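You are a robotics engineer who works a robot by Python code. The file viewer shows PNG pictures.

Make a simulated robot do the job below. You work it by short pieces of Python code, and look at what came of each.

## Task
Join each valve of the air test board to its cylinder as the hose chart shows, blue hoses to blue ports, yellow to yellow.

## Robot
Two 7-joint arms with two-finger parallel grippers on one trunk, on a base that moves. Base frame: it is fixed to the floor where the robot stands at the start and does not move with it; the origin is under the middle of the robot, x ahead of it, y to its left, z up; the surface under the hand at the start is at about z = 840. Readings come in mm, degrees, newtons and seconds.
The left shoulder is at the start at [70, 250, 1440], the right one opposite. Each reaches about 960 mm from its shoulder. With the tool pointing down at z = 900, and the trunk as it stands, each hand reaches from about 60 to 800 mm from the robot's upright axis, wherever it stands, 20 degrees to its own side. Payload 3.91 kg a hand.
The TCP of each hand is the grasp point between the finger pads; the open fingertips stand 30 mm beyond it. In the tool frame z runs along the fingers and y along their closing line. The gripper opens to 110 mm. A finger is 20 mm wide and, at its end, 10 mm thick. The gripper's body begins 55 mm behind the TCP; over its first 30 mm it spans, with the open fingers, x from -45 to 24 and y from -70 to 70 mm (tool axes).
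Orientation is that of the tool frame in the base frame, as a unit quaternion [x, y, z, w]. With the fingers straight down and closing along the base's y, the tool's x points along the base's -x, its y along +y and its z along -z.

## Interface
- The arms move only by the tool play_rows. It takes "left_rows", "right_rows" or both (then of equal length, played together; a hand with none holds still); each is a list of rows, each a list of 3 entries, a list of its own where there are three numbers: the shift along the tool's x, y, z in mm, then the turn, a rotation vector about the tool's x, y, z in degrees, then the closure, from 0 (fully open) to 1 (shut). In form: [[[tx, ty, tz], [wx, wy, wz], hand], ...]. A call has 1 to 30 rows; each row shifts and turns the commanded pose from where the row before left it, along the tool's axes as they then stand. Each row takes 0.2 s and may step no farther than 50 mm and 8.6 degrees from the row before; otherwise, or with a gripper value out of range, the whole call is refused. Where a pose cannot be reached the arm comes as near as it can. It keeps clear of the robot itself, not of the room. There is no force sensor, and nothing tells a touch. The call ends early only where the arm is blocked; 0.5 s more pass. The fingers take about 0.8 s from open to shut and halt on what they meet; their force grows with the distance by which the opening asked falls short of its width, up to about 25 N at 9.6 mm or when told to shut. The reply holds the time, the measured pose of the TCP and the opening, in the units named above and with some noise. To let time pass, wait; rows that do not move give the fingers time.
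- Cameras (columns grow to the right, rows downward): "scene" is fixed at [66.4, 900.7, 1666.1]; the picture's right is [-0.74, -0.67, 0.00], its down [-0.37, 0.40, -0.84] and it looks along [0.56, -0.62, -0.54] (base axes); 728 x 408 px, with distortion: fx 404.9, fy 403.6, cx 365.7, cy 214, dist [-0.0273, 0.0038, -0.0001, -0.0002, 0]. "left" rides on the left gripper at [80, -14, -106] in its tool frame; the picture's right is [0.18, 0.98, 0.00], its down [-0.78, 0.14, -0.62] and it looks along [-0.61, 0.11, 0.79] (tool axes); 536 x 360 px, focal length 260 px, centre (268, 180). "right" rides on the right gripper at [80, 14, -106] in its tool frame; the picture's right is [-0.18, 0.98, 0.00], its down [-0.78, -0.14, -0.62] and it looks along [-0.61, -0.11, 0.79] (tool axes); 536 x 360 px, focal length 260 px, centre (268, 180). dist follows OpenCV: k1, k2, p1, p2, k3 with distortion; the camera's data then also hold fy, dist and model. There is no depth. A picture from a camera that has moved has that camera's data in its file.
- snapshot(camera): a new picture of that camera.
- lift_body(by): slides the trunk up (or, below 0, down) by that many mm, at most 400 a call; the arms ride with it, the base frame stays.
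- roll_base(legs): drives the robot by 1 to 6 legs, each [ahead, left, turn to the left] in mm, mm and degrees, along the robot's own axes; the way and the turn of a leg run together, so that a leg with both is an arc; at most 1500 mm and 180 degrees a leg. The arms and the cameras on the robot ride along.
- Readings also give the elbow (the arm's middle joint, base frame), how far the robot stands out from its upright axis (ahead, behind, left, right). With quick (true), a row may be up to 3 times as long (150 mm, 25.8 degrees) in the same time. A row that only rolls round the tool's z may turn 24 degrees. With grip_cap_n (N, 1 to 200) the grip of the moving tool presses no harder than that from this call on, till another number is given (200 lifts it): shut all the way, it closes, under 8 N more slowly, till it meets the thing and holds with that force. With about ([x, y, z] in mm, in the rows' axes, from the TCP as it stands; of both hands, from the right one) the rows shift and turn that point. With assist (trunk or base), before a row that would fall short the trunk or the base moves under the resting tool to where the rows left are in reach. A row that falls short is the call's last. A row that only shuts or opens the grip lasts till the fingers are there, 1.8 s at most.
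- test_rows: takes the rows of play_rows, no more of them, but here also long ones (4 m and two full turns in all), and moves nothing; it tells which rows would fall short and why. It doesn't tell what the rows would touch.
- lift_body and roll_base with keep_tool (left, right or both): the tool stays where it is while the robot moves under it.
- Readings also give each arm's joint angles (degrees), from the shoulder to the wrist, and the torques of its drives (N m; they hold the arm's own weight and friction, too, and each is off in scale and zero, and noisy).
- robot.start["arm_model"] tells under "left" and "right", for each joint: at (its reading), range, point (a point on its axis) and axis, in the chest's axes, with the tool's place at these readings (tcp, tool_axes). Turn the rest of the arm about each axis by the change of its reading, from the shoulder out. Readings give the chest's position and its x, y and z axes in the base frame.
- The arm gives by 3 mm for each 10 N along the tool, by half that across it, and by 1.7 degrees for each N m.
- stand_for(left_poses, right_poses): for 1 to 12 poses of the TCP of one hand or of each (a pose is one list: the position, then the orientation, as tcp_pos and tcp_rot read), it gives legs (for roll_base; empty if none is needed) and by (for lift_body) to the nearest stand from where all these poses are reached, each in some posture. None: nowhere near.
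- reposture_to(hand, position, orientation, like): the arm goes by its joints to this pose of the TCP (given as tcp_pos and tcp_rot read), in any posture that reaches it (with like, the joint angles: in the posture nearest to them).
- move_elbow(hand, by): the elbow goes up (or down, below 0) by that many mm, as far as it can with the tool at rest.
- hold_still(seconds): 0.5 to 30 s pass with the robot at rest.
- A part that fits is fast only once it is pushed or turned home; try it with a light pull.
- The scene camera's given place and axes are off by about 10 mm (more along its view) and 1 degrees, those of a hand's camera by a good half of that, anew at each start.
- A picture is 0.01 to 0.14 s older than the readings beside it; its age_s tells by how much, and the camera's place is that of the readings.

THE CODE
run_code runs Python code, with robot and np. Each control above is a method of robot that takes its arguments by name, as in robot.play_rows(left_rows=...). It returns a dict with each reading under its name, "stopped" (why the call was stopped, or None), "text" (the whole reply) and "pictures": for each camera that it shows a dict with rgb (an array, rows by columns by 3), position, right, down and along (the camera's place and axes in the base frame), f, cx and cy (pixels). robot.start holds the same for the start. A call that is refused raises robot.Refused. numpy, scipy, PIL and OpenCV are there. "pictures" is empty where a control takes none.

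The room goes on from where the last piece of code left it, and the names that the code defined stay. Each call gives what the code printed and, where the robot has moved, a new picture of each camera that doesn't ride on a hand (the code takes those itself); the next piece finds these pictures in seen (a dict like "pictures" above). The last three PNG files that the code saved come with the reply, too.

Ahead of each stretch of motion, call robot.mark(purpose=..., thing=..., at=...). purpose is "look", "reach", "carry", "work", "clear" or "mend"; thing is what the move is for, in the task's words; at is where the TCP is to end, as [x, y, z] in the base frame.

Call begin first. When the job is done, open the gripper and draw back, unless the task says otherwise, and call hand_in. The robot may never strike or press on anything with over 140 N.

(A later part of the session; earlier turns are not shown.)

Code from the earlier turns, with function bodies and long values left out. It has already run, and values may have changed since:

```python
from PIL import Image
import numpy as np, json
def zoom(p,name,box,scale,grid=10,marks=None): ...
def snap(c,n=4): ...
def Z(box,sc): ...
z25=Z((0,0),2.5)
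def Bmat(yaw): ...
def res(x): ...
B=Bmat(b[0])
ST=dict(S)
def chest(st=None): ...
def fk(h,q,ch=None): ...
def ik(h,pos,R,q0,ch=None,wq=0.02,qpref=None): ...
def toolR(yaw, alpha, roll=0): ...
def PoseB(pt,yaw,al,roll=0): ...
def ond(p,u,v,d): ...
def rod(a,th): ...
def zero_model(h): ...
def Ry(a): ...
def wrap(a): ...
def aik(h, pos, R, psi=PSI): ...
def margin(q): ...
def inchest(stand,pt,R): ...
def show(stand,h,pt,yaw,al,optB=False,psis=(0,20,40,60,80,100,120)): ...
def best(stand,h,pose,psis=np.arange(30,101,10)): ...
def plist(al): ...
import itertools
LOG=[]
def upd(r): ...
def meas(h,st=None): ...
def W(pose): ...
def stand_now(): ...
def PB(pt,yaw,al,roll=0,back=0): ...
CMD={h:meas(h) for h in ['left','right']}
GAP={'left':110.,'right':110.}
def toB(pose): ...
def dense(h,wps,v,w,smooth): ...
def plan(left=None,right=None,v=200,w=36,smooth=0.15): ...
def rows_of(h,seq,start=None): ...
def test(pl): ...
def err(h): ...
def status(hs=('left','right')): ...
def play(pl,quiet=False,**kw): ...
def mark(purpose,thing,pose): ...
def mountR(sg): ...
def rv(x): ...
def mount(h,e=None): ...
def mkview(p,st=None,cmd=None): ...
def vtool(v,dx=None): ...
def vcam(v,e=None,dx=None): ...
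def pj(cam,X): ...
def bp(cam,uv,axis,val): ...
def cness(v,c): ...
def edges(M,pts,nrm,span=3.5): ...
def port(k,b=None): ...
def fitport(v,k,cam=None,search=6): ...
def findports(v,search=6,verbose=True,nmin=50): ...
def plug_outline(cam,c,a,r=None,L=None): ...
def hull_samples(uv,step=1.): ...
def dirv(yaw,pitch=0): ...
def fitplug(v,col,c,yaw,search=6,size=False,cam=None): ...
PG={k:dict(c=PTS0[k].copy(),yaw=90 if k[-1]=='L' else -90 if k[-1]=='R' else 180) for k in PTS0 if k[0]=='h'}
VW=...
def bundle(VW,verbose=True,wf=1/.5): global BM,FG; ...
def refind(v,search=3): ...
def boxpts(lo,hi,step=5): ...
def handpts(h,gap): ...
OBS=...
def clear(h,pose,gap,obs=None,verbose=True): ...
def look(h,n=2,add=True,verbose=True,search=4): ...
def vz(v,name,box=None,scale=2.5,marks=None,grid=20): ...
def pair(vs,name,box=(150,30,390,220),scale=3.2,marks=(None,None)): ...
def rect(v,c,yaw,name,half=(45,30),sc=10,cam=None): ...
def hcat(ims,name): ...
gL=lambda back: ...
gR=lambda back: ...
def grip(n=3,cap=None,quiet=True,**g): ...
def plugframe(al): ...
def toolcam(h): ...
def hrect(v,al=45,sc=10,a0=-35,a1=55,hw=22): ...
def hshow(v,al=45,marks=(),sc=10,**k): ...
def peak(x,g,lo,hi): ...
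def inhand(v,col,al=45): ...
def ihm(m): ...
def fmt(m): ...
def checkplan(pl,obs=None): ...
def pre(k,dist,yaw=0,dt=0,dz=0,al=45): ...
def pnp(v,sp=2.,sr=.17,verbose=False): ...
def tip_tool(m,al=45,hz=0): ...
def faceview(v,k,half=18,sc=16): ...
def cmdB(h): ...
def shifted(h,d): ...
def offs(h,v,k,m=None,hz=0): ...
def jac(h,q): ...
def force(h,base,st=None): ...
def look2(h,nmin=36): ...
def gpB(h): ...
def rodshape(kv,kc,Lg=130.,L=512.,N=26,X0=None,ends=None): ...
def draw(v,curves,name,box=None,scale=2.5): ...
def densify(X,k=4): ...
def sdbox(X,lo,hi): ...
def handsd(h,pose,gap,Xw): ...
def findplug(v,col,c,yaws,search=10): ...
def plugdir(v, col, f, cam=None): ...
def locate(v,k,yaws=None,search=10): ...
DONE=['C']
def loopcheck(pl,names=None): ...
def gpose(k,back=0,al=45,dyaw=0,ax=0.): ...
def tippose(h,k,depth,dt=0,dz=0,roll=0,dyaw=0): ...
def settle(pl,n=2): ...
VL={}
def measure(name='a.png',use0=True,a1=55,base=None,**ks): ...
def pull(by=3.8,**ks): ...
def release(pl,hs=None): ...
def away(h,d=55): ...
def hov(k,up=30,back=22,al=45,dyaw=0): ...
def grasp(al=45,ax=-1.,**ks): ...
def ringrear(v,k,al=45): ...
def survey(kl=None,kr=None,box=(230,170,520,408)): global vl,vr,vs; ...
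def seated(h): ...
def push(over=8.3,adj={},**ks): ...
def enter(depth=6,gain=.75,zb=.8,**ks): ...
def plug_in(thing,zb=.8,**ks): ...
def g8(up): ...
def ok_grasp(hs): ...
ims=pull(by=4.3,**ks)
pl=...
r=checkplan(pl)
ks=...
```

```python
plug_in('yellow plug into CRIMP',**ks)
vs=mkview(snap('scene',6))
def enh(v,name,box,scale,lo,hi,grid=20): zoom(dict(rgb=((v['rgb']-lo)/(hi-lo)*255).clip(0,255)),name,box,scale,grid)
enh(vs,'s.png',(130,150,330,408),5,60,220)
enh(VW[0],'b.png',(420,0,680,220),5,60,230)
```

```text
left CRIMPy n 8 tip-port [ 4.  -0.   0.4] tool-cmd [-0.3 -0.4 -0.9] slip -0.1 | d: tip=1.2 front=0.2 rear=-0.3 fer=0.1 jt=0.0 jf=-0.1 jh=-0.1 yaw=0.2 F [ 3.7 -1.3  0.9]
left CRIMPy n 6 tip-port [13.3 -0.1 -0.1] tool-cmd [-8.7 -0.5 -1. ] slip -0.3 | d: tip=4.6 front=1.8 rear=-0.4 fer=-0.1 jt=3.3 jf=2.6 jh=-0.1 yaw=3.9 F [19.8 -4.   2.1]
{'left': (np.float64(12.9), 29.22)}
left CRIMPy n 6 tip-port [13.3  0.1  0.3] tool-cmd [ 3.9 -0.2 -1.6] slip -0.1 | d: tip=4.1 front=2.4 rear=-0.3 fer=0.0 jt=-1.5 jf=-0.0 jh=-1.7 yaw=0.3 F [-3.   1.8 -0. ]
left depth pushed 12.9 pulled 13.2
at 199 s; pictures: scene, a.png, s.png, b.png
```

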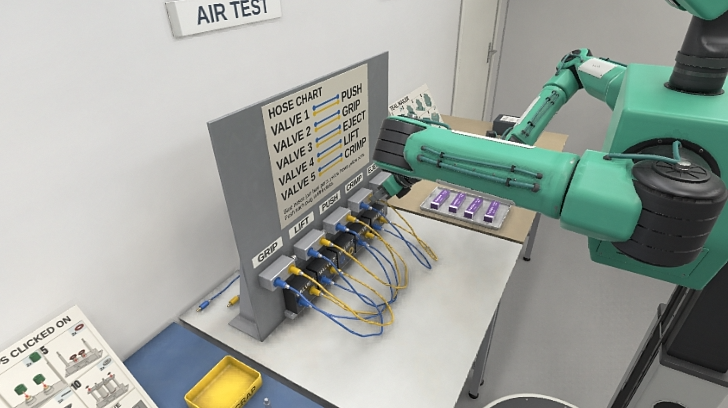

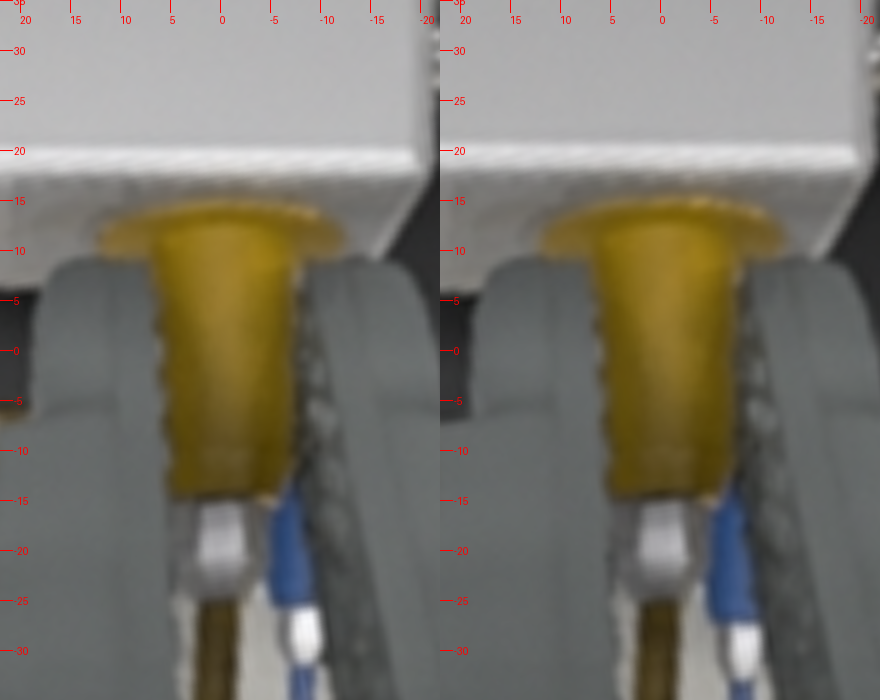

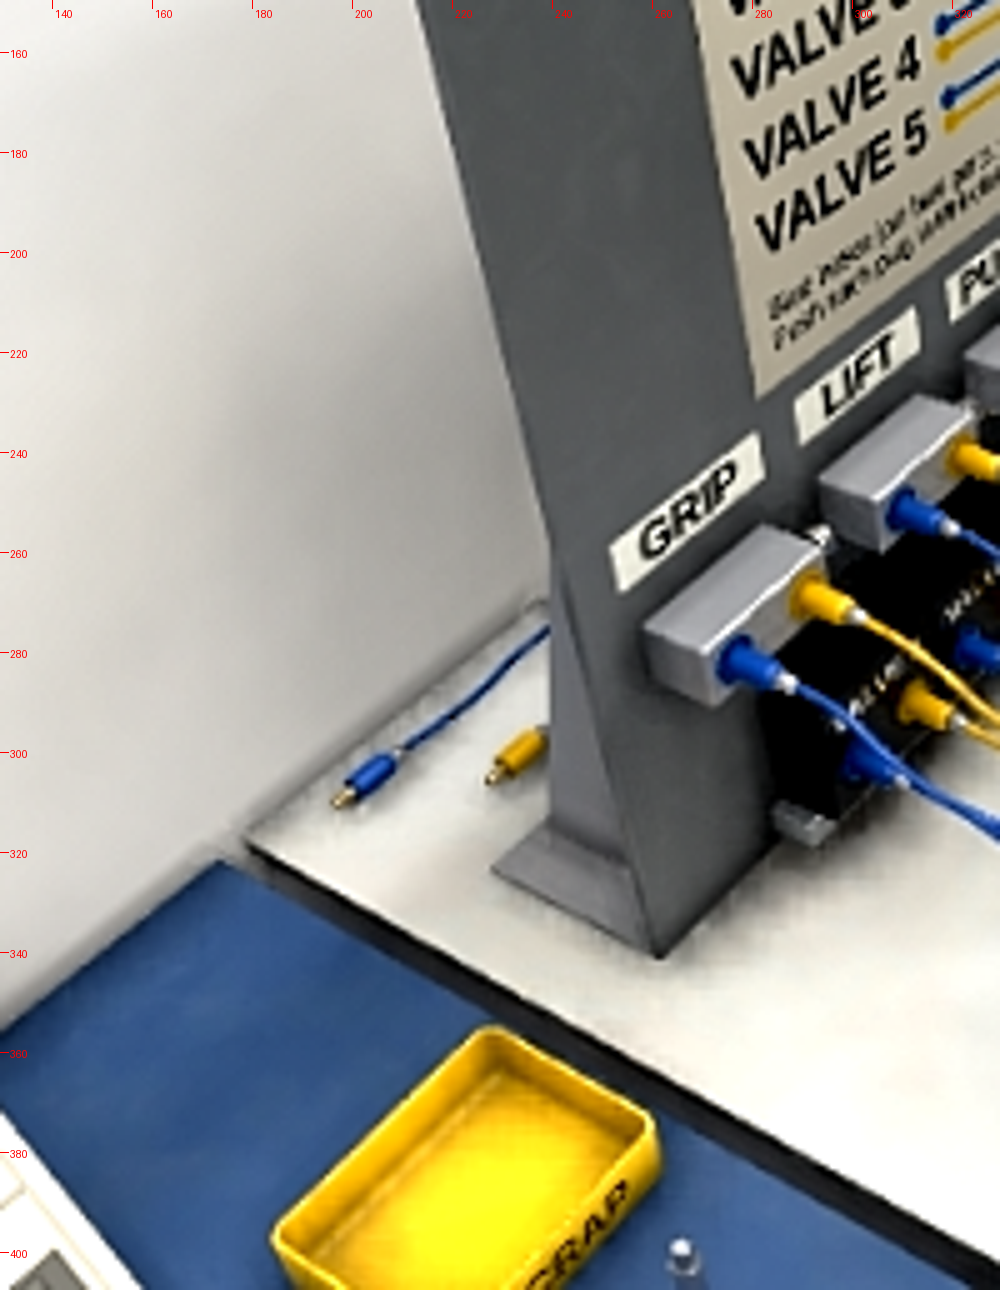

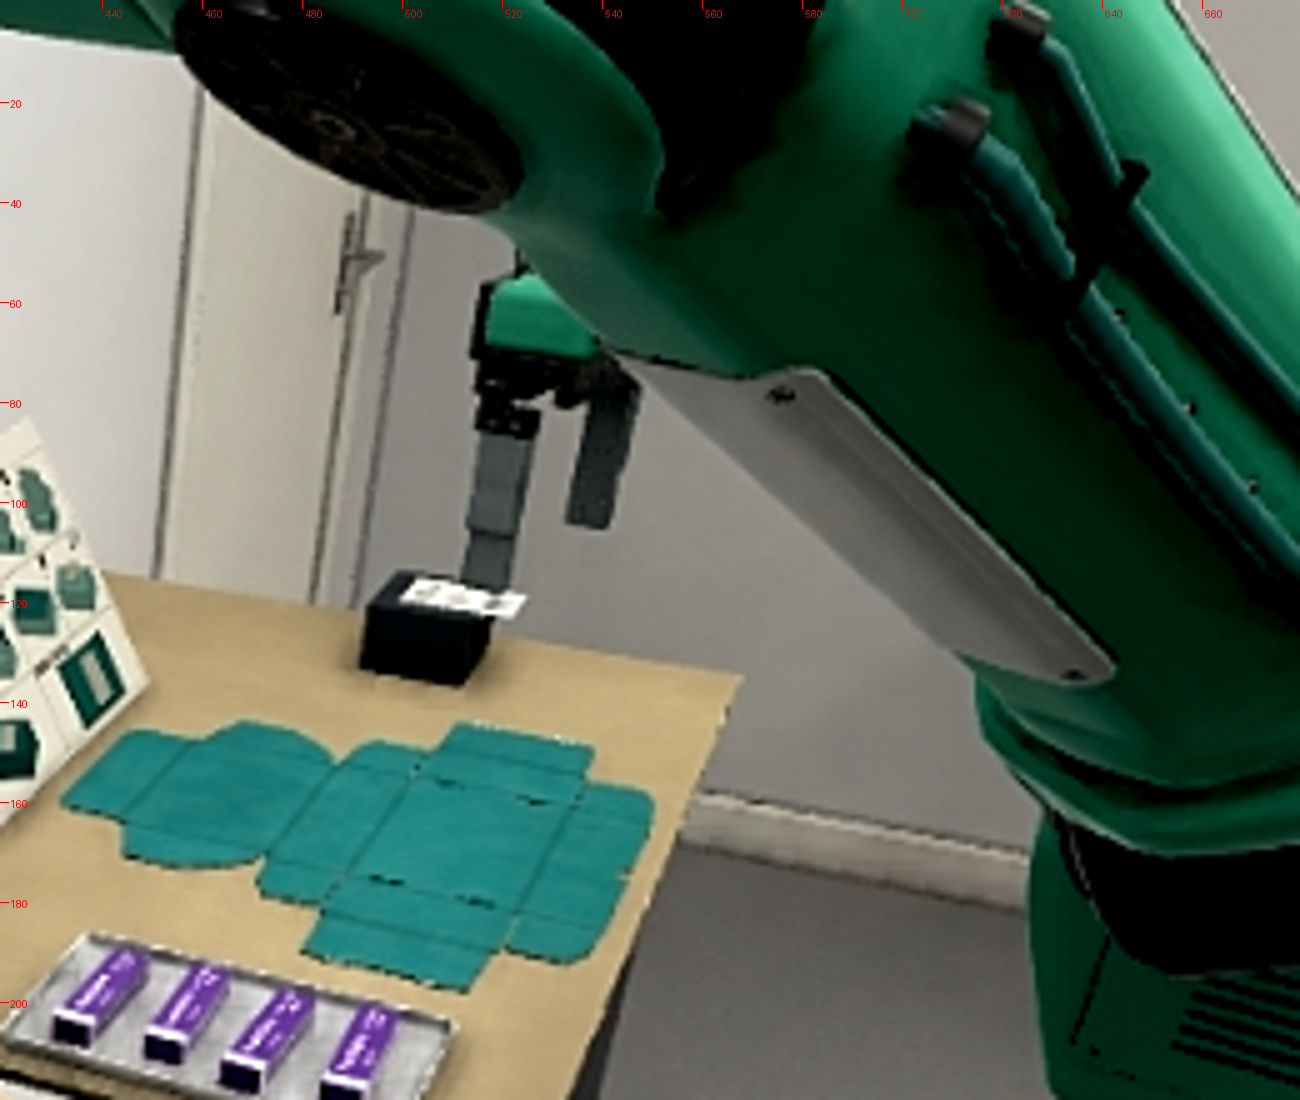

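```python
DONE.append('J')
cam=vcam(VW[0]); zz=Z((420,0),5)
f1,f2=bp(cam,zz(685,843),2,0),bp(cam,zz(1020,912),2,0); print(f1,f2)
for p in[(412,215),(355,605)]: print('corner',bp(cam,zz(*p),1,f1[1]-15))
zz=Z((130,150),5); zt=841.9
for n,p,z in[('white back-left',(243,842),zt),('white back',(540,600),zt),('blue back-right',(222,860),zt),('blue back',(0,1030),zt),('foot rear-left',(490,870),zt+3),('brace rear',(551,818),zt+3),('brace front',(630,860),zt+3),('foot front',(657,958),zt)]: print(n,bp(cam,zz(*p),2,z))
print('brace top',bp(cam,zz(551,545),0,840), bp(cam,zz(551,545),1,372))
def tri2(obs):
    A=np.zeros((3,3));b=np.zeros(3);Rr=[]
    for cam,uv in obs:
        r=bp(cam,uv,2,0)-cam[0]; r/=np.linalg.norm(r); M=np.eye(3)-np.outer(r,r); A+=M; b+=M@cam[0]; Rr.append((cam[0],r))
    X=np.linalg.solve(A,b); return np.round(X),np.round([np.linalg.norm(np.cross(X-o,r)) for o,r in Rr],1)
z2=Z((0,0),2); c0,c1=vcam(VW[1]),vcam(VW[3])
print('tray rear-right top',tri2([(cam,zz(490,1027)),(c0,z25(864,296)),(c1,z2(535,275))]))
print('tray front-right top',tri2([(cam,zz(655,1115)),(c0,z25(877,191)),(c1,z2(550,188))]))
print('tray rear-left top',tri2([(cam,zz(272,1240)),(c0,z25(980,297)),(c1,z2(628,289))]))
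print('post1 top',tri2([(cam,zz(682,1245)),(c0,z25(1013,107)),(c1,z2(645,141))]))
print('post2 top',tri2([(c0,z25(1097,106)),(c1,z2(712,155))]))
print('sign top right',tri2([(cam,(76,305)),(c0,z25(1058,549))]))
print('sign bottom right',tri2([(c0,z25(1000,299)),(c1,z2(647,296))]))
print('rod top',tri2([(c0,z25(1278,206)),(c1,z2(831,266))]))
print('blue back-right',tri2([(cam,zz(222,860)),(c1,z2(497,383))]))
hcat([Image.fromarray(VW[2]['rgb'].astype('uint8')).crop((0,200,200,360)).resize((700,560)),Image.fromarray(VW[3]['rgb'].astype('uint8')).crop((190,90,390,250)).resize((700,560))],'a.png')
```

```text
[  425.12 -2817.43     0.  ] [ -113.28 -2808.58     0.  ]
corner [ 1078.15 -2832.43  1016.37]
corner [ 1077.08 -2832.43   333.37]
white back-left [1082.63  466.02  841.9 ]
white back [1086.39  239.64  841.9 ]
blue back-right [1081.88  480.31  841.9 ]
blue back [1085.84  609.28  841.9 ]
foot rear-left [946.92 415.29 844.9 ]
brace rear [945.31 372.06 844.9 ]
brace front [886.51 373.4  844.9 ]
foot front [831.41 413.88 841.9 ]
brace top [ 840.    409.72 1104.36] [ 889.48  372.   1057.94]
tray rear-right top (array([852., 501., 873.]), array([1.8, 1.3, 3.1]))
tray front-right top (array([740., 498., 874.]), array([7.5, 5.2, 2.9]))
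tray rear-left top (array([850., 629., 877.]), array([2.7, 2.4, 0.6]))
post1 top (array([648., 573., 953.]), array([2.1, 1.4, 0.8]))
post2 top (array([648., 644., 950.]), array([0., 0.]))
sign top right (array([1023.,  669., 1102.]), array([0.8, 0.8]))
sign bottom right (array([867., 665., 855.]), array([0.9, 0.9]))
rod top (array([ 709.,  772., 1027.]), array([0.2, 0.2]))
blue back-right (array([1077.,  482.,  845.]), array([1., 1.]))
at 199 s; pictures: a.png
```

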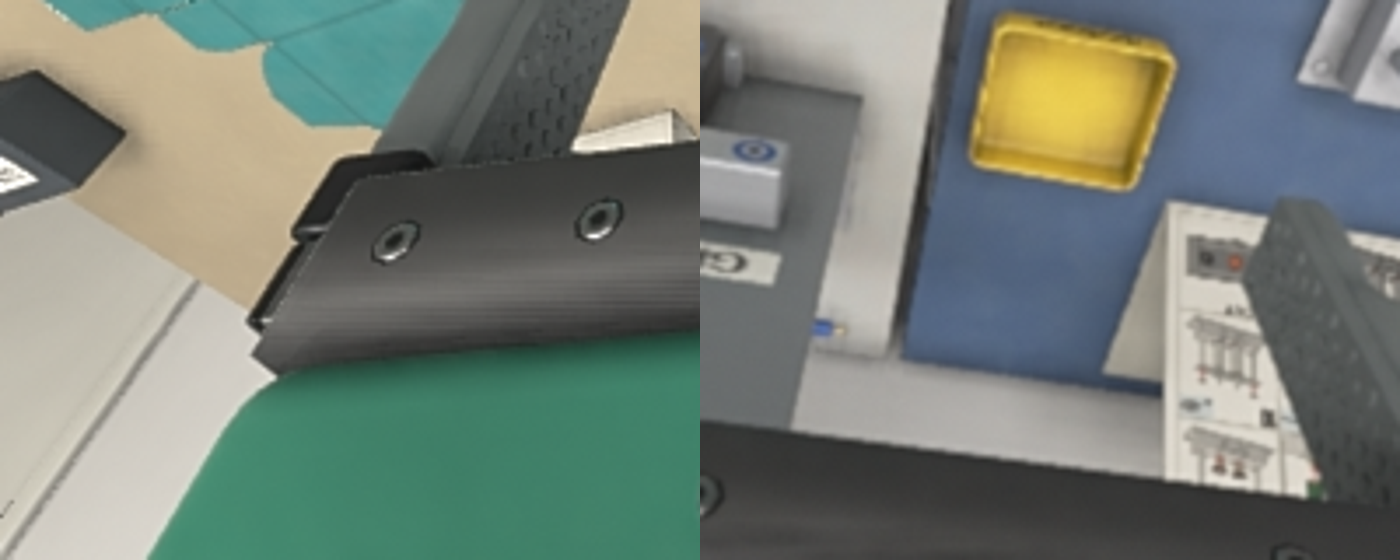

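```python
cs=vcam(VW[0]); cr=vcam(VW[2]); zz=Z((420,0),5); za_=Z((0,200),3.5)
def vline(obs):
    A=[];b=[]
    for cam,uvs in obs:
        for uv in uvs:
            r=bp(cam,uv,2,0)-cam[0]; n=np.array([-r[1],r[0]]); n/=np.linalg.norm(n); A.append(n); b.append(n@cam[0][:2])
    return np.linalg.lstsq(np.array(A),np.array(b),rcond=None)[0]
print('door frame edge',vline([(cs,[zz(200,90),zz(157,575)]),(cr,[za_(195,283),za_(10,530)])]))
print('chest',[np.round(bp(cs,p,1,50+170)) for p in[(588,260),(660,290),(627,68)]])
OBS2=dict(OBS); OBS2.update(wall=([1086,-2000,0],[1300,2000,2500]),foot=([830,372,840],[947,415,847]),tray=([738,496,840],[854,632,878]),post=([630,555,840],[666,662,955]),sign=([865,660,840],[1065,1000,1105]),rod=([690,750,840],[730,1000,1030]))
for i in range(6): OBS2[f'brace{i}']=([840,355,842+i*45],[947-i*11.5,374,887+i*45])
def armpts(h,stand,pose,psi):
    q,el=aik(h,*inchest(stand,*pose),np.radians([psi])); C=Bmat(stand[3]); e=C@el[0]+stand[:3]; w=pose[0]-190*pose[1][:,2]; s=C@np.array([65,250 if h=='left' else -250,0])+stand[:3]
    return np.linspace(e,w,12),np.linspace(s,e,12)
def armclear(fa,ua,obs):
    return min((round(float(min((sdbox(fa,lo,hi)-np.linspace(72,55,12)).min(),(sdbox(ua,lo,hi)-80).min()))),n) for n,(lo,hi) in obs.items())
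G10=PB([993.6,338,848.6],-80,45); G9=PB([1052,391,848.6],-62,40)
print(clear('left',G10,30,OBS2),clear('left',G9,30,OBS2))
FET=[G10,G9,PB([990,470,1100],-70,45),PB([960,500,1380],-60,45),PB([700,510,1380],-70,45),PB([500,480,1380],-85,45),PB([480,200,1380],-90,45),PB([480,-30,1370],-90,45),PB([480,200,1150],-90,45),PB([480,395,849],-90,45),PB([420,395,849],-90,45)]
STD=[('left',PB([480,400,849],90,45)),('right',PB([480,-150,849],-90,45)),('left',PB([776,99,899],0,45)),('left',PB([776,50,899],0,45)),('right',PB([776,-199,1024],0,45))]
out=[]
for d0,t0,z0,yw in itertools.product([80,110,140],[100,170,240,310],[1250,1300,1350],[0,-12,-25,-35]):
    st=(d0,t0,z0,yw); ms=[best(st,'left',p,np.arange(30,131,10))[0] for p in FET]; m2=[best(st,h,p,np.arange(30,131,10))[0] for h,p in STD]
    out.append((round(min(ms)),round(min(m2)),st,np.round(ms).astype(int),np.round(m2).astype(int)))
out.sort(key=lambda o:-o[0])
for o in out[:8]: print(*o)
out.sort(key=lambda o:-min(o[:2])); print()
for o in out[:5]: print(*o)
```

```text
door frame edge [ 1089.12 -1695.06]
chest [array([ 194.,  220., 1217.]), array([  83.,  220., 1198.]), array([ 226.,  220., 1530.])]
[(-1.6, 'body', 'brace1'), (8.7, 'finger', 'brace0')] [(8.9, 'finger', 'wall'), (10.5, 'body', 'wall')]
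3 12 (140, 310, 1250, -12) [15  8 43 27 12  4 22 19  3  9  3] [18 12 26 19 32]
-2 16 (110, 310, 1250, -25) [26 20 44 27  5 -1 18 23 -2  7  2] [19 16 32 33 24]
-3 17 (110, 310, 1300, -25) [16  6 46 28  6  0 12 25 -3 14  9] [17 19 35 33 23]
-3 11 (140, 240, 1250, -12) [16  4 42 32 17  6 17 21 -3 11  5] [17 11 34 28 38]
-6 6 (80, 310, 1250, -35) [27 20 47 26  2 -6 15 24 -5  8  3] [18 20 32 32  6]
-6 6 (80, 310, 1300, -35) [17  6 48 25  7 -1  9 26 -6 15 10] [19 23 35 35  6]
-6 15 (140, 310, 1250, -25) [38 34 40 21 -1  0 15 27 -6  4  0] [17 15 29 30 25]
-6 18 (140, 310, 1350, -25) [20 11 45 24  6  2  3 31 -6 19 15] [18 21 34 32 26]

3 12 (140, 310, 1250, -12) [15  8 43 27 12  4 22 19  3  9  3] [18 12 26 19 32]
-2 16 (110, 310, 1250, -25) [26 20 44 27  5 -1 18 23 -2  7  2] [19 16 32 33 24]
-3 17 (110, 310, 1300, -25) [16  6 46 28  6  0 12 25 -3 14  9] [17 19 35 33 23]
-3 11 (140, 240, 1250, -12) [16  4 42 32 17  6 17 21 -3 11  5] [17 11 34 28 38]
-6 6 (80, 310, 1250, -35) [27 20 47 26  2 -6 15 24 -5  8  3] [18 20 32 32  6]
at 199 s; pictures: none, as the robot has not moved
```

```python
import inspect
print(OBS2); print(OBS); print(ST); print(stand_now()); print({h:(np.round(cmdB(h)[0],1)) for h in CMD},GAP); print(PG)
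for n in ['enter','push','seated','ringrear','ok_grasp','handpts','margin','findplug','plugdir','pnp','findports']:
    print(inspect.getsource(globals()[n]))
vs=mkview(snap('scene',3)); vz(vs,'s.png',scale=2)
```

```text
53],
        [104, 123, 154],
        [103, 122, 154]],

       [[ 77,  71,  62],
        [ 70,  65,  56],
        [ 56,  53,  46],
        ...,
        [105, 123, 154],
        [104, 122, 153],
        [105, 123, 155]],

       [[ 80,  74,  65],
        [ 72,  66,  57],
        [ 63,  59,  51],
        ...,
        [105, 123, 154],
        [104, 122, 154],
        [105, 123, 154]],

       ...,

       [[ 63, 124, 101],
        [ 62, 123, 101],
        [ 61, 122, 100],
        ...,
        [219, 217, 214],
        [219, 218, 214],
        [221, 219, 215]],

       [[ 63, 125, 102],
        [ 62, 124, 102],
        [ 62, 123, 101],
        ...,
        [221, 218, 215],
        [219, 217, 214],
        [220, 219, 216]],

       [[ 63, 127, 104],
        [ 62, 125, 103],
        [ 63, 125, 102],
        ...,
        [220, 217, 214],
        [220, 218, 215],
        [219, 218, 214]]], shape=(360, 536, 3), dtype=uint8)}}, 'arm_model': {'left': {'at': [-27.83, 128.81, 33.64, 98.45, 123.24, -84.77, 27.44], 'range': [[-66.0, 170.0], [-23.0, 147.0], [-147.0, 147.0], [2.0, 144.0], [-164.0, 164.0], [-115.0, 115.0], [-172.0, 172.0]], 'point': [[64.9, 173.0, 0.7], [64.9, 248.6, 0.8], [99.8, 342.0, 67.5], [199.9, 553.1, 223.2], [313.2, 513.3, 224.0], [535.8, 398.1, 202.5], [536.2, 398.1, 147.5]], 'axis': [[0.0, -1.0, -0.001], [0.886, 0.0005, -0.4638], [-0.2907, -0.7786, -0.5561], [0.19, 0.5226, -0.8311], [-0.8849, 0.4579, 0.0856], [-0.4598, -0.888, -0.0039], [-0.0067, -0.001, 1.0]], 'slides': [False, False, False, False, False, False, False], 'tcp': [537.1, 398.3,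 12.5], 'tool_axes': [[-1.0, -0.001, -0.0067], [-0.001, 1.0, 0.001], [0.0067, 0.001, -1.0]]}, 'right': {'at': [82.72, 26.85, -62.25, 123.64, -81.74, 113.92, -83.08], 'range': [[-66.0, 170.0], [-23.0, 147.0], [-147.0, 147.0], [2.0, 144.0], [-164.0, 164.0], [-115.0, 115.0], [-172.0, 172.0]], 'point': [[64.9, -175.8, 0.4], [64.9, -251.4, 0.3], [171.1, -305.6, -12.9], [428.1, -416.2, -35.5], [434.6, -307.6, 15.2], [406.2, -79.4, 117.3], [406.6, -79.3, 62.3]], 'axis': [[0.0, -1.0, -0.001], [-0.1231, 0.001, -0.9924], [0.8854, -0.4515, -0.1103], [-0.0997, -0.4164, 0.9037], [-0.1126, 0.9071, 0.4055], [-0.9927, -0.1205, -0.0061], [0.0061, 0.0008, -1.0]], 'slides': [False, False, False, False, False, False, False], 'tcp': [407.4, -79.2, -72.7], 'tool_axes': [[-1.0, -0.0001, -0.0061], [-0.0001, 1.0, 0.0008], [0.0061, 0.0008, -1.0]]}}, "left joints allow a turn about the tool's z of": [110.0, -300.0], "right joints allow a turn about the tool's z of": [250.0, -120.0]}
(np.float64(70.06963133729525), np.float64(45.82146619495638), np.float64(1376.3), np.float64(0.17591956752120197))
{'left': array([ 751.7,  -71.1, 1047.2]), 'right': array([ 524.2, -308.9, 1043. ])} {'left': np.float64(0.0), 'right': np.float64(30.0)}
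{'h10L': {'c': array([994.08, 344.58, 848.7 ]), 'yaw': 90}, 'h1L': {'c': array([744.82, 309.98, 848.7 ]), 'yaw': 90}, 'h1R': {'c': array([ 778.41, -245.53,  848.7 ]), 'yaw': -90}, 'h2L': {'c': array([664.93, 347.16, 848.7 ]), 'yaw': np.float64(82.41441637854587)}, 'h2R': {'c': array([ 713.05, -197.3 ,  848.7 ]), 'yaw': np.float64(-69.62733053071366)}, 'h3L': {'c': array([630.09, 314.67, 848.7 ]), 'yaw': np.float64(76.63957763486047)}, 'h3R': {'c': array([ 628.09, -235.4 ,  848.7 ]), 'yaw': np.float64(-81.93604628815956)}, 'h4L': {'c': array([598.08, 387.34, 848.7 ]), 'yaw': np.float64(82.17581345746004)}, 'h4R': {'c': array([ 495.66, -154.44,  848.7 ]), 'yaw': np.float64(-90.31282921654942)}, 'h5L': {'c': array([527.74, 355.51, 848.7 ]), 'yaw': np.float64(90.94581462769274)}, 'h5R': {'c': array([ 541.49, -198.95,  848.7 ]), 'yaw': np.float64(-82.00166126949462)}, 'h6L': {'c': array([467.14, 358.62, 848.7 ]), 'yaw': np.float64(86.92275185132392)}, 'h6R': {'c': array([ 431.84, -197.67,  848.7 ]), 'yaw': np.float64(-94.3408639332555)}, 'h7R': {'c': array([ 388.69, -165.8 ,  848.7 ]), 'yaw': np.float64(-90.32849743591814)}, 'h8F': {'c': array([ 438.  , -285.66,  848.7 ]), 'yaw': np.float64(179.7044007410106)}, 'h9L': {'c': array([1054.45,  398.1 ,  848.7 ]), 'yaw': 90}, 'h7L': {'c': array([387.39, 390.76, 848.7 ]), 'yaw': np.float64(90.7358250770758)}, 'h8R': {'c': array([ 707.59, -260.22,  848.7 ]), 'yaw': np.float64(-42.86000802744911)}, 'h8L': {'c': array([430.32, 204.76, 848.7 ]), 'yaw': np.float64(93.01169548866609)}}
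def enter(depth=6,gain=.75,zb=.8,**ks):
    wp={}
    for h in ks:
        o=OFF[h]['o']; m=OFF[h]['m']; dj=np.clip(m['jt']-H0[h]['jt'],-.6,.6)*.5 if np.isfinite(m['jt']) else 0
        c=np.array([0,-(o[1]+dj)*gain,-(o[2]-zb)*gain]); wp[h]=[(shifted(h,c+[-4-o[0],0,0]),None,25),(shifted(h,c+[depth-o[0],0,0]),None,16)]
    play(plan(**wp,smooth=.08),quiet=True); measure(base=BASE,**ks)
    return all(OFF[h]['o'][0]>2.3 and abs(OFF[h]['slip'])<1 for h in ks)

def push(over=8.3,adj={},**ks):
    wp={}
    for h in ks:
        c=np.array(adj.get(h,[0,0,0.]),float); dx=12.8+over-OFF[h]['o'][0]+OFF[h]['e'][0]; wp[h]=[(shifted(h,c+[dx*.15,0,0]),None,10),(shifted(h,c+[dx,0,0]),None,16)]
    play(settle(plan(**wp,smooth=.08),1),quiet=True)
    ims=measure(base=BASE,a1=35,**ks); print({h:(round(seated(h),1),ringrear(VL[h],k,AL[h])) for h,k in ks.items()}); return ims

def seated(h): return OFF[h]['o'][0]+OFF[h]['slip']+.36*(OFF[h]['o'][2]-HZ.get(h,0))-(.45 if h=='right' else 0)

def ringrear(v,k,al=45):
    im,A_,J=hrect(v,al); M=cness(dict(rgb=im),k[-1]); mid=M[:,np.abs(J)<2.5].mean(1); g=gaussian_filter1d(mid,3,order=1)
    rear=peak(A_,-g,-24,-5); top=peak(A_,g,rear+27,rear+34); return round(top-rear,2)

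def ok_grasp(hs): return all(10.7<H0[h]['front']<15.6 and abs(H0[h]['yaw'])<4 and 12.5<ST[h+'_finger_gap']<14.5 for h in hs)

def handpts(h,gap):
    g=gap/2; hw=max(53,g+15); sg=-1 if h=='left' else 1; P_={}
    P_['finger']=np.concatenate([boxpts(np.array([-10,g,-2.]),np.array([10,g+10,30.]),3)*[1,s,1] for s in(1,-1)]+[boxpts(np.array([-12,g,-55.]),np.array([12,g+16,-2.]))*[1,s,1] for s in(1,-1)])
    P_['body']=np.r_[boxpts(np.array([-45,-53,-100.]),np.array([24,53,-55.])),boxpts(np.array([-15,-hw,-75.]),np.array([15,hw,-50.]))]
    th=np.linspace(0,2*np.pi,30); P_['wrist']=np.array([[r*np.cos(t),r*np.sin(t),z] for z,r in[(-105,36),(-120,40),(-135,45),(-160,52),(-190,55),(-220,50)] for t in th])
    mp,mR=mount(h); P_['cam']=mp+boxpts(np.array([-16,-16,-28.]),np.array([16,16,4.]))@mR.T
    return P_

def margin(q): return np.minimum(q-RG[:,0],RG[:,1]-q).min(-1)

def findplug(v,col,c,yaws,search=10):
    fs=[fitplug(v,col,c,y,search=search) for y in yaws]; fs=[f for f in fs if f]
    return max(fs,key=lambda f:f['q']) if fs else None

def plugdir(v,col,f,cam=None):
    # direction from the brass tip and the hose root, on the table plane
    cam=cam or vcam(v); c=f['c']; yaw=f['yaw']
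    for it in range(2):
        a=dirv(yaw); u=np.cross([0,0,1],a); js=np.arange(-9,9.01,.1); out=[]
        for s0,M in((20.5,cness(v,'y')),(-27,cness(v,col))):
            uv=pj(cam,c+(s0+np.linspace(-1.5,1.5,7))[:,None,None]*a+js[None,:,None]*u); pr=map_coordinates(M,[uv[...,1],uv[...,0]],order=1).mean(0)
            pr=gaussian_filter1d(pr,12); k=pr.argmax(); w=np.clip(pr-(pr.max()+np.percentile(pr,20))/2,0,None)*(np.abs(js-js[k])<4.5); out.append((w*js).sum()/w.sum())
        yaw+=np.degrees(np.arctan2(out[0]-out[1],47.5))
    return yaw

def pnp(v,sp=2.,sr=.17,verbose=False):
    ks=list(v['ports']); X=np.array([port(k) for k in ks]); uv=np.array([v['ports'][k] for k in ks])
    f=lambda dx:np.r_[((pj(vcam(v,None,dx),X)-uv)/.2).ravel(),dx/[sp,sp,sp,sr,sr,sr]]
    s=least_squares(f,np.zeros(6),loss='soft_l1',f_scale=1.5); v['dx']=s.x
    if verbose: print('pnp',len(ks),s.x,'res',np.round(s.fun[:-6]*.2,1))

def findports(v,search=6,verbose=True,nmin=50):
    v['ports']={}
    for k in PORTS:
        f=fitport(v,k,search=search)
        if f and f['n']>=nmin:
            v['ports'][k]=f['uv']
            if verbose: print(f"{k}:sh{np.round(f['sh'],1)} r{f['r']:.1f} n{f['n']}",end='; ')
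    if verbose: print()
at 199 s; pictures: s.png
```

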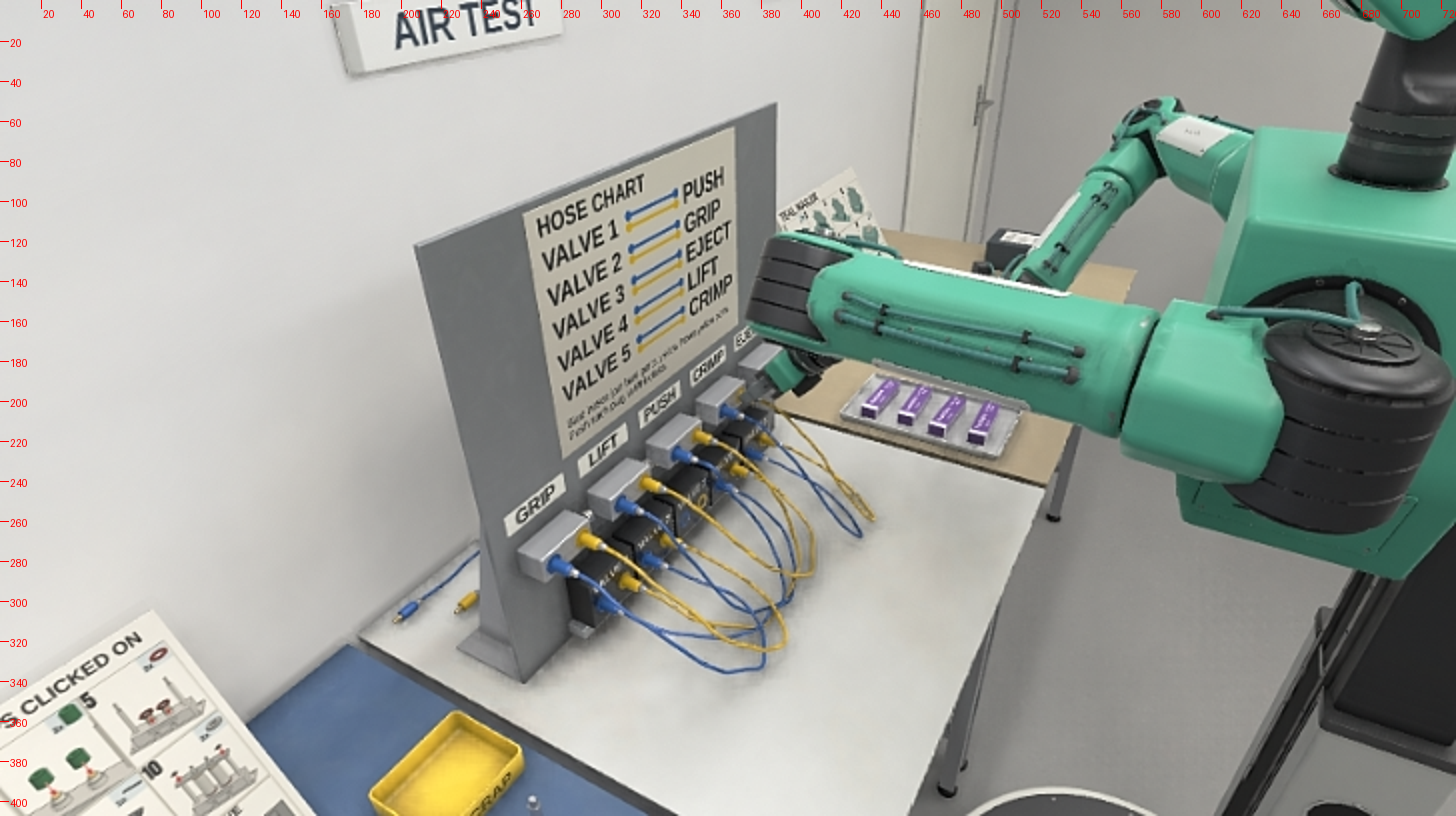

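```python
cam=vcam(vs)
th=np.linspace(0,2*np.pi,90); x,y,hd=ST['robot x, y, heading']; c0=B.T@np.array([x,y,0])
print(c0)
cv_=[(np.c_[c0[0]+290*np.cos(th),c0[1]+290*np.sin(th),0*th+z],c) for z,c in((0,'red'),(200,'yellow'),(300,'cyan'))]
draw(vs,cv_,'s.png',(420,230,728,408),4.5)
for uv in[(474,397),(527,259)]: print(uv,np.round(bp(cam,uv,2,0)))
print({k:v for k,v in OBS2.items() if not k.startswith('brace')})
```

```text
[64.85 48.73  0.  ]
(474, 397) [ 389. -274.    0.]
(527, 259) [  388. -1370.     0.]
{'board': ([830, -265, 840], [845, 413, 1414]), 'valves': ([788, -170, 872], [830, 318, 936]), 'rail': ([786, -180, 862], [830, 329, 872]), 'GRIP': ([788, 270.3, 1002], [830, 383.3, 1043]), 'LIFT': ([788, 142.3, 1002], [830, 255.3, 1043]), 'PUSH': ([788, 14.299999999999997, 1002], [830, 127.3, 1043]), 'CRIMP': ([788, -113.7, 1002], [830, -0.7000000000000028, 1043]), 'EJECT': ([788, -241.7, 1002], [830, -128.7, 1043]), 'wall': ([1086, -2000, 0], [1300, 2000, 2500]), 'foot': ([830, 372, 840], [947, 415, 847]), 'tray': ([738, 496, 840], [854, 632, 878]), 'post': ([630, 555, 840], [666, 662, 955]), 'sign': ([865, 660, 840], [1065, 1000, 1105]), 'rod': ([690, 750, 840], [730, 1000, 1030])}
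at 199 s; pictures: s.png
```

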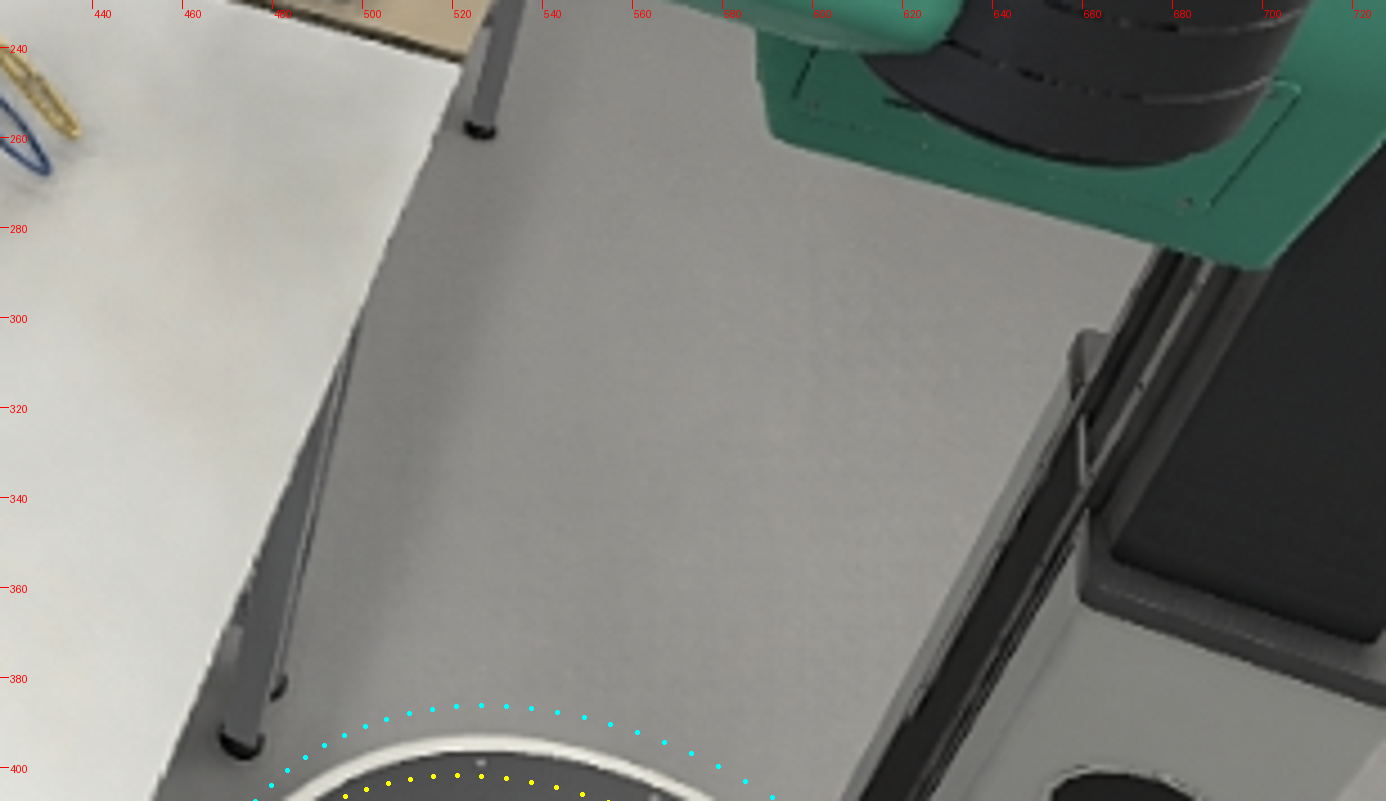

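```python
G10=PB([993.6,340,848.6],-86,45); G9=PB([1052,392,848.6],-64,40)
dl=490
FET=[G10,G9,PB([1000,440,1100],-70,45),PB([950,500,1380],-70,45),PB([830,510,1380],-70,45),PB([620,500,1380],-70,45)]
LAY=[PB([dl,400,1380],-80,45),PB([dl,-20,1370],-90,45),PB([dl,200,1150],-90,45),PB([dl,400,848.6],-90,45)]
BIL=[PB([dl,400,848.6],90,45),PB([dl,400,900],0,45),PB([775,99,899],0,45),PB([775,50,899],0,45),PB([600,200,950],45,45)]
BIR=[PB([dl,-140,848.6],-90,45),PB([775,-147,1024],0,45),PB([775,-199,1024],0,45)]
def evalpose(stand,h,pose,obs=None,psis=np.arange(20,111,10)):
    q,el=aik(h,*inchest(stand,*pose),np.radians(psis))
    if q is None: return -50,None
    m=np.minimum(margin(q[:,0]),np.minimum(q[:,0,3]-15,np.abs(q[:,0,5])-5))
    if obs:
        C=Bmat(stand[3]); w=pose[0]-190*pose[1][:,2]
        for i in range(len(psis)):
            e=C@el[i]+stand[:3]; fa=np.linspace(e,w,8)
            c=min((sdbox(fa,*obs[n])-np.linspace(72,55,8)).min() for n in('board','sign','post','wall','rod'))
            m[i]=min(m[i],c/2)
    i=np.argmax(m); return m[i],psis[i]
res=[]
import time; t0=time.time()
for t_ in(150,200,250,300,350,420):
    d_=389-np.sqrt(max(335**2-(425-t_)**2,0)); d_=min(d_,200)
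    for z_ in(1150,1250,1350):
        for hd in(10,0,-10,-20,-30,-40):
            s=np.array([d_,t_,z_,hd])
            f=[evalpose(s,'left',p,OBS2)[0] for p in FET]
            if min(f)<-5: continue
            l=[evalpose(s,'left',p)[0] for p in LAY]; bl=[evalpose(s,'left',p)[0] for p in BIL]; br=[evalpose(s,'right',p)[0] for p in BIR]
            res.append((min(f+l+bl+br),s.round(),np.round(f),np.round(l),np.round(bl),np.round(br)))
res.sort(key=lambda r:-r[0]); print(time.time()-t0)
for r in res[:16]: print(*r)
```

```text
1.4129719734191895
-5.054053083882451 [  54.  420. 1150.  -30.] [-1.  8. 33.  3. 19.  4.] [18.  6. 18.  3.] [11. -5. 33. 28.  2.] [21.  7. 14.]
-7.995406204632161 [  63.  350. 1250.  -40.] [17. 16. 42. 26. 16. -1.] [11. 22. -2.  9.] [18. -8. 32. 33.  7.] [24.  6. 13.]
-8.358832204627873 [  78.  300. 1250.  -30.] [ 6.  3. 42. 28. 21. -2.] [13. 20. -1. 11.] [17. -8. 33. 34.  7.] [18. 27. 15.]
-11.302580217264762 [  78.  300. 1250.  -40.] [24. 20. 42. 20.  9. -3.] [12. 25. -8.  9.] [ 17. -11.  30.  31.   6.] [21. 14.  5.]
-11.656417326824652 [ 103.  250. 1250.  -30.] [22. 19. 42. 26. 18. -0.] [12. 25. -8. 11.] [ 16. -12.  31.  31.   6.] [15. 37. 29.]
-12.142965806628297 [ 141.  200. 1250.  -20.] [22. 18. 42. 25. 25.  3.] [ 7. 26. -9. 12.] [ 14. -12.  30.  30.   6.] [11. 42. 42.]
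-12.948042815840267 [ 198.  150. 1250.  -10.] [24. 24. 42. 24. 24. 12.] [  2.  23. -13.  12.] [ 10. -13.  29.  28.   6.] [11. 22. 23.]
-13.778567369414105 [ 103.  250. 1250.  -40.] [24. 20. 42. 13.  7. -2.] [  1.  24. -14.  10.] [ 10. -13.  27.  28.   6.] [17. 28. 20.]
-14.182302130574357 [  63.  350. 1150.  -30.] [15. 14. 36.  3. 22.  0.] [15. 12. 10.  2.] [ 12. -14.  34.  35.   2.] [16.  9.  5.]
-14.236873853975538 [ 103.  250. 1350.  -40.] [11. -1. 42. 23. 18.  8.] [  1.  14. -14.  21.] [21.  3. 33. 33. 11.] [20. 27. 20.]
-15.45386362133948 [ 141.  200. 1250.  -30.] [24. 20. 42. 21.  7.  0.] [  1.  22. -15.  11.] [  8. -13.  27.  27.   6.] [13. 44. 38.]
-15.939349536486276 [ 141.  200. 1350.  -30.] [15.  5. 42. 28. 17. 11.] [  2.  11. -16.  24.] [16.  3. 32. 32. 11.] [17. 41. 37.]
-19.01467536694338 [ 198.  150. 1250.  -20.] [24. 19. 42. 24. 12.  3.] [ -3.  18. -19.  11.] [  5. -12.  24.  25.   6.] [11. 30. 31.]
-19.572147146243793 [ 198.  150. 1350.  -20.] [20. 17. 42. 32. 23. 11.] [  2.   7. -20.  21.] [13.  1. 32. 30. 10.] [12. 35. 36.]
-19.889566312295443 [  63.  350. 1150.  -40.] [24.  8. 36. 19. 12. -1.] [14. 17.  4. -2.] [ 13. -20.  31.  33.   1.] [19.  4. 10.]
-20.03365302979904 [ 141.  200. 1250.  -40.] [24. 20. 39.  5. -1. -3.] [ -9.  16. -20.  12.] [  4. -12.  23.  25.   6.] [14. 34. 34.]
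at 199 s; pictures: none, as the robot has not moved
```

```python
dl=495
def bestof(s,h,pt,yaws,als,obs=None):
    return max((evalpose(s,h,PB(pt,y,a),obs)[0]-.1*abs(y-yaws[0])-.1*abs(a-als[0]),y,a) for y in yaws for a in als)
res=[]; t0=time.time()
for t_ in(170,200,230,260,300):
    d_=389-np.sqrt(max(335**2-(425-t_)**2,0))
    for z_ in(1250,1310,1372):
        for hd in(-10,-20,-28,-36):
            s=np.array([d_,t_,z_,hd])
            f=[evalpose(s,'left',p,OBS2)[0] for p in (G10,G9,PB([1000,440,1100],-70,45),PB([950,530,1390],-70,45),PB([830,540,1390],-70,45))]
            if min(f)<0: continue
            l=[bestof(s,'left',pt,(-90,-105,-120),(45,60)) for pt in([600,540,1390],[dl,400,1390],[dl,-20,1370],[dl,100,1240],[dl,200,1120],[dl,300,990])]
            bl=[evalpose(s,'left',p)[0] for p in (PB([dl,400,848.6],-90,45),PB([dl+30,410,890],0,75),PB([dl,400,848.6],90,45),PB([775,99,899],0,45),PB([775,50,899],0,45),PB([620,200,1000],45,45))]; br=[evalpose(s,'right',p)[0] for p in BIR]
            res.append((round(min(f+[x[0] for x in l]+bl+br),1),s.round(),np.round(f),[(round(a),b_,c) for a,b_,c in l],np.round(bl),np.round(br)))
res.sort(key=lambda r:-r[0]); print(time.time()-t0)
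for r in res[:14]: print(*r)
```

```text
1.333850622177124
-0.8 [ 117.  230. 1310.  -28.] [11.  2. 42. 28. 15.] [(4, -90, 45), (12, -105, 45), (23, -90, 60), (8, -120, 45), (0, -120, 45), (5, -120, 45)] [19. -1. 17. 33. 33.  7.] [17. 41. 33.]
-1.3 [  97.  260. 1310.  -36.] [15.  9. 42. 20. 15.] [(4, -90, 45), (9, -120, 45), (24, -90, 60), (8, -120, 45), (-1, -120, 45), (4, -120, 45)] [18. -1. 19. 33. 33.  7.] [21. 30. 22.]
-3.7 [ 117.  230. 1250.  -20.] [ 8.  2. 41. 24. 24.] [(4, -90, 45), (10, -105, 45), (21, -90, 45), (17, -120, 45), (5, -120, 45), (5, -120, 45)] [13. -4. 15. 33. 33.  5.] [12. 43. 37.]
-4.6 [  97.  260. 1250.  -28.] [16. 12. 42. 23. 19.] [(5, -90, 45), (8, -105, 45), (22, -90, 45), (17, -120, 45), (4, -120, 45), (4, -120, 45)] [12. -5. 16. 32. 32.  5.] [15. 36. 28.]
-4.9 [ 141.  200. 1310.  -28.] [22. 17. 42. 23. 14.] [(1, -90, 45), (10, -105, 45), (24, -90, 60), (4, -120, 60), (-5, -120, 45), (2, -120, 45)] [19. -3. 16. 31. 31.  7.] [16. 44. 40.]
-4.9 [ 117.  230. 1310.  -36.] [22. 18. 42. 18.  7.] [(2, -90, 45), (8, -105, 45), (25, -90, 60), (4, -120, 60), (-5, -120, 45), (2, -120, 45)] [19. -3. 18. 30. 30.  7.] [19. 35. 30.]
-4.9 [  78.  300. 1250.  -36.] [19. 17. 42. 21. 14.] [(1, -90, 45), (9, -90, 45), (23, -90, 45), (18, -120, 45), (4, -120, 45), (3, -120, 45)] [10. -5. 17. 31. 32.  4.] [20. 20.  7.]
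-5.6 [ 172.  170. 1310.  -20.] [21. 17. 42. 26. 19.] [(3, -90, 45), (9, -105, 45), (23, -90, 60), (3, -120, 60), (-6, -120, 45), (2, -120, 45)] [19. -3. 12. 30. 30.  6.] [14. 38. 39.]
-6.0 [ 172.  170. 1250.  -10.] [17. 12. 42. 22. 26.] [(6, -90, 45), (9, -105, 60), (24, -90, 45), (14, -120, 60), (1, -120, 45), (3, -120, 45)] [14. -6. 14. 31. 31.  5.] [11. 27. 29.]
-6.8 [ 141.  200. 1372.  -36.] [14.  6. 42. 15. 14.] [(-1, -90, 45), (5, -105, 45), (14, -105, 60), (-5, -120, 45), (-7, -120, 45), (6, -120, 45)] [21.  4. 21. 35. 33.  9.] [16. 37. 34.]
-7.0 [ 141.  200. 1250.  -20.] [22. 18. 42. 23. 19.] [(2, -90, 45), (8, -105, 45), (25, -90, 45), (12, -120, 45), (0, -120, 45), (1, -120, 45)] [12. -7. 14. 30. 30.  4.] [11. 42. 42.]
-7.5 [ 117.  230. 1250.  -28.] [24. 21. 42. 22. 12.] [(3, -90, 45), (6, -120, 45), (26, -90, 45), (12, -120, 45), (0, -120, 45), (1, -120, 45)] [11. -7. 14. 30. 30.  4.] [14. 39. 36.]
-7.8 [ 172.  170. 1372.  -28.] [16. 10. 42. 20. 14.] [(3, -90, 45), (5, -105, 45), (13, -105, 60), (-6, -120, 45), (-8, -120, 45), (5, -120, 45)] [21.  4. 15. 35. 32.  9.] [14. 48. 41.]
-8.1 [  97.  260. 1250.  -36.] [24. 21. 42. 18.  7.] [(-2, -90, 45), (6, -120, 45), (27, -90, 45), (11, -120, 45), (-1, -120, 45), (0, -120, 45)] [11. -8. 14. 29. 29.  4.] [17. 30. 22.]
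at 199 s; pictures: none, as the robot has not moved
```

```python
res=[]; t0=time.time()
for t_ in(270,300,330,360,400,440):
    d_=389-np.sqrt(max(330**2-(425-t_)**2,0))
    for z_ in(1170,1210,1250,1290):
        for hd in(-20,-25,-30,-35,-40):
            s=np.array([d_,t_,z_,hd])
            f=[evalpose(s,'left',p,OBS2)[0] for p in (G10,G9,PB([1000,440,1100],-70,45),PB([950,530,1390],-70,45),PB([830,540,1390],-70,45))]
            if min(f)<0: continue
            l=[bestof(s,'left',pt,(-90,-105,-120),(45,60)) for pt in([600,540,1390],[dl,400,1390],[dl,-20,1370],[dl,100,1240],[dl,200,1120],[dl,300,990])]
            bl=[evalpose(s,'left',p)[0] for p in (PB([dl,400,848.6],-90,45),PB([dl+60,410,890],0,75),PB([dl,400,848.6],90,45),PB([775,99,899],0,45),PB([775,50,899],0,45),PB([640,200,1000],35,45))]; br=[evalpose(s,'right',p)[0] for p in BIR]
            res.append((round(min(f+[x[0] for x in l]+bl+br),1),s.round(),np.round(f),[(round(a),b_,c) for a,b_,c in l],np.round(bl),np.round(br)))
res.sort(key=lambda r:-r[0]); print(time.time()-t0)
for r in res[:14]: print(*r)
```

```text
2.6581313610076904
5.9 [  59.  440. 1210.  -35.] [ 7. 11. 38. 28. 15.] [(12, -105, 45), (14, -90, 45), (17, -120, 60), (22, -90, 45), (21, -120, 45), (12, -120, 45)] [ 7.  9. 15. 34. 31.  6.] [26. 14.  8.]
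4.9 [  60.  400. 1210.  -35.] [12. 13. 40. 26. 16.] [(9, -105, 45), (12, -90, 45), (15, -120, 45), (22, -90, 45), (17, -120, 45), (9, -120, 45)] [ 6.  5. 15. 33. 35.  6.] [24.  8. 16.]
4.8 [  65.  360. 1290.  -40.] [ 8.  6. 42. 27. 18.] [(10, -90, 45), (10, -90, 45), (23, -90, 45), (19, -120, 45), (8, -120, 45), (7, -120, 45)] [14.  5. 20. 34. 36.  9.] [26.  8. 16.]
4.4 [  60.  400. 1170.  -30.] [ 5. 11. 37.  9. 20.] [(12, -105, 45), (12, -90, 45), (19, -120, 60), (18, -90, 45), (22, -120, 45), (11, -120, 45)] [ 4.  6. 12. 34. 31.  4.] [20.  5. 11.]
4.3 [  65.  360. 1210.  -30.] [ 4.  7. 40. 22. 23.] [(10, -90, 45), (13, -120, 45), (16, -120, 45), (20, -90, 45), (16, -120, 45), (9, -120, 45)] [ 7.  4. 15. 34. 35.  6.] [20.  9.  7.]
4.0 [  65.  360. 1250.  -35.] [ 8.  9. 42. 28. 19.] [(8, -90, 45), (13, -120, 45), (18, -90, 45), (21, -120, 45), (12, -120, 45), (7, -120, 45)] [10.  4. 17. 34. 35.  7.] [23.  4. 11.]
2.9 [  60.  400. 1250.  -40.] [14. 15. 41. 26. 14.] [(5, -105, 45), (13, -90, 45), (19, -90, 45), (21, -90, 60), (13, -120, 45), (7, -120, 45)] [ 9.  4. 18. 33. 35.  7.] [27. 13.  3.]
2.9 [  59.  440. 1170.  -35.] [15.  6. 37. 20. 16.] [(10, -105, 45), (13, -90, 45), (19, -120, 60), (21, -90, 45), (23, -120, 45), (11, -120, 45)] [ 3.  7. 13. 34. 31.  4.] [24. 13.  9.]
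2.6 [  73.  330. 1290.  -40.] [14. 11. 42. 21. 17.] [(8, -90, 45), (12, -120, 45), (25, -90, 45), (16, -120, 45), (5, -120, 45), (5, -120, 45)] [14.  3. 20. 33. 34.  8.] [25.  5. 11.]
2.5 [  84.  300. 1290.  -35.] [11.  7. 42. 25. 16.] [(7, -90, 45), (12, -120, 45), (24, -90, 45), (15, -120, 45), (4, -120, 45), (5, -120, 45)] [15.  3. 19. 33. 34.  8.] [21. 24. 10.]
2.5 [  65.  360. 1170.  -30.] [14. 14. 38.  8. 23.] [(7, -90, 45), (11, -120, 45), (17, -120, 60), (19, -90, 45), (18, -120, 45), (8, -120, 45)] [ 3.  2. 13. 33. 34.  4.] [17.  8.  6.]
2.3 [  98.  270. 1290.  -30.] [10.  4. 42. 28. 22.] [(6, -90, 45), (10, -120, 45), (24, -90, 45), (14, -120, 45), (3, -120, 45), (5, -120, 45)] [16.  2. 18. 33. 34.  8.] [18. 33. 25.]
2.1 [  60.  400. 1170.  -35.] [19.  8. 39. 18. 17.] [(8, -105, 45), (12, -90, 45), (16, -120, 60), (21, -90, 45), (19, -120, 45), (8, -120, 45)] [ 2.  3. 13. 33. 34.  4.] [21.  7. 14.]
1.7 [  60.  400. 1210.  -40.] [22.  9. 40. 23. 14.] [(4, -105, 45), (12, -90, 45), (17, -90, 45), (23, -90, 45), (13, -120, 45), (6, -120, 45)] [ 4.  2. 16. 32. 33.  5.] [25. 12.  6.]
at 199 s; pictures: none, as the robot has not moved
```

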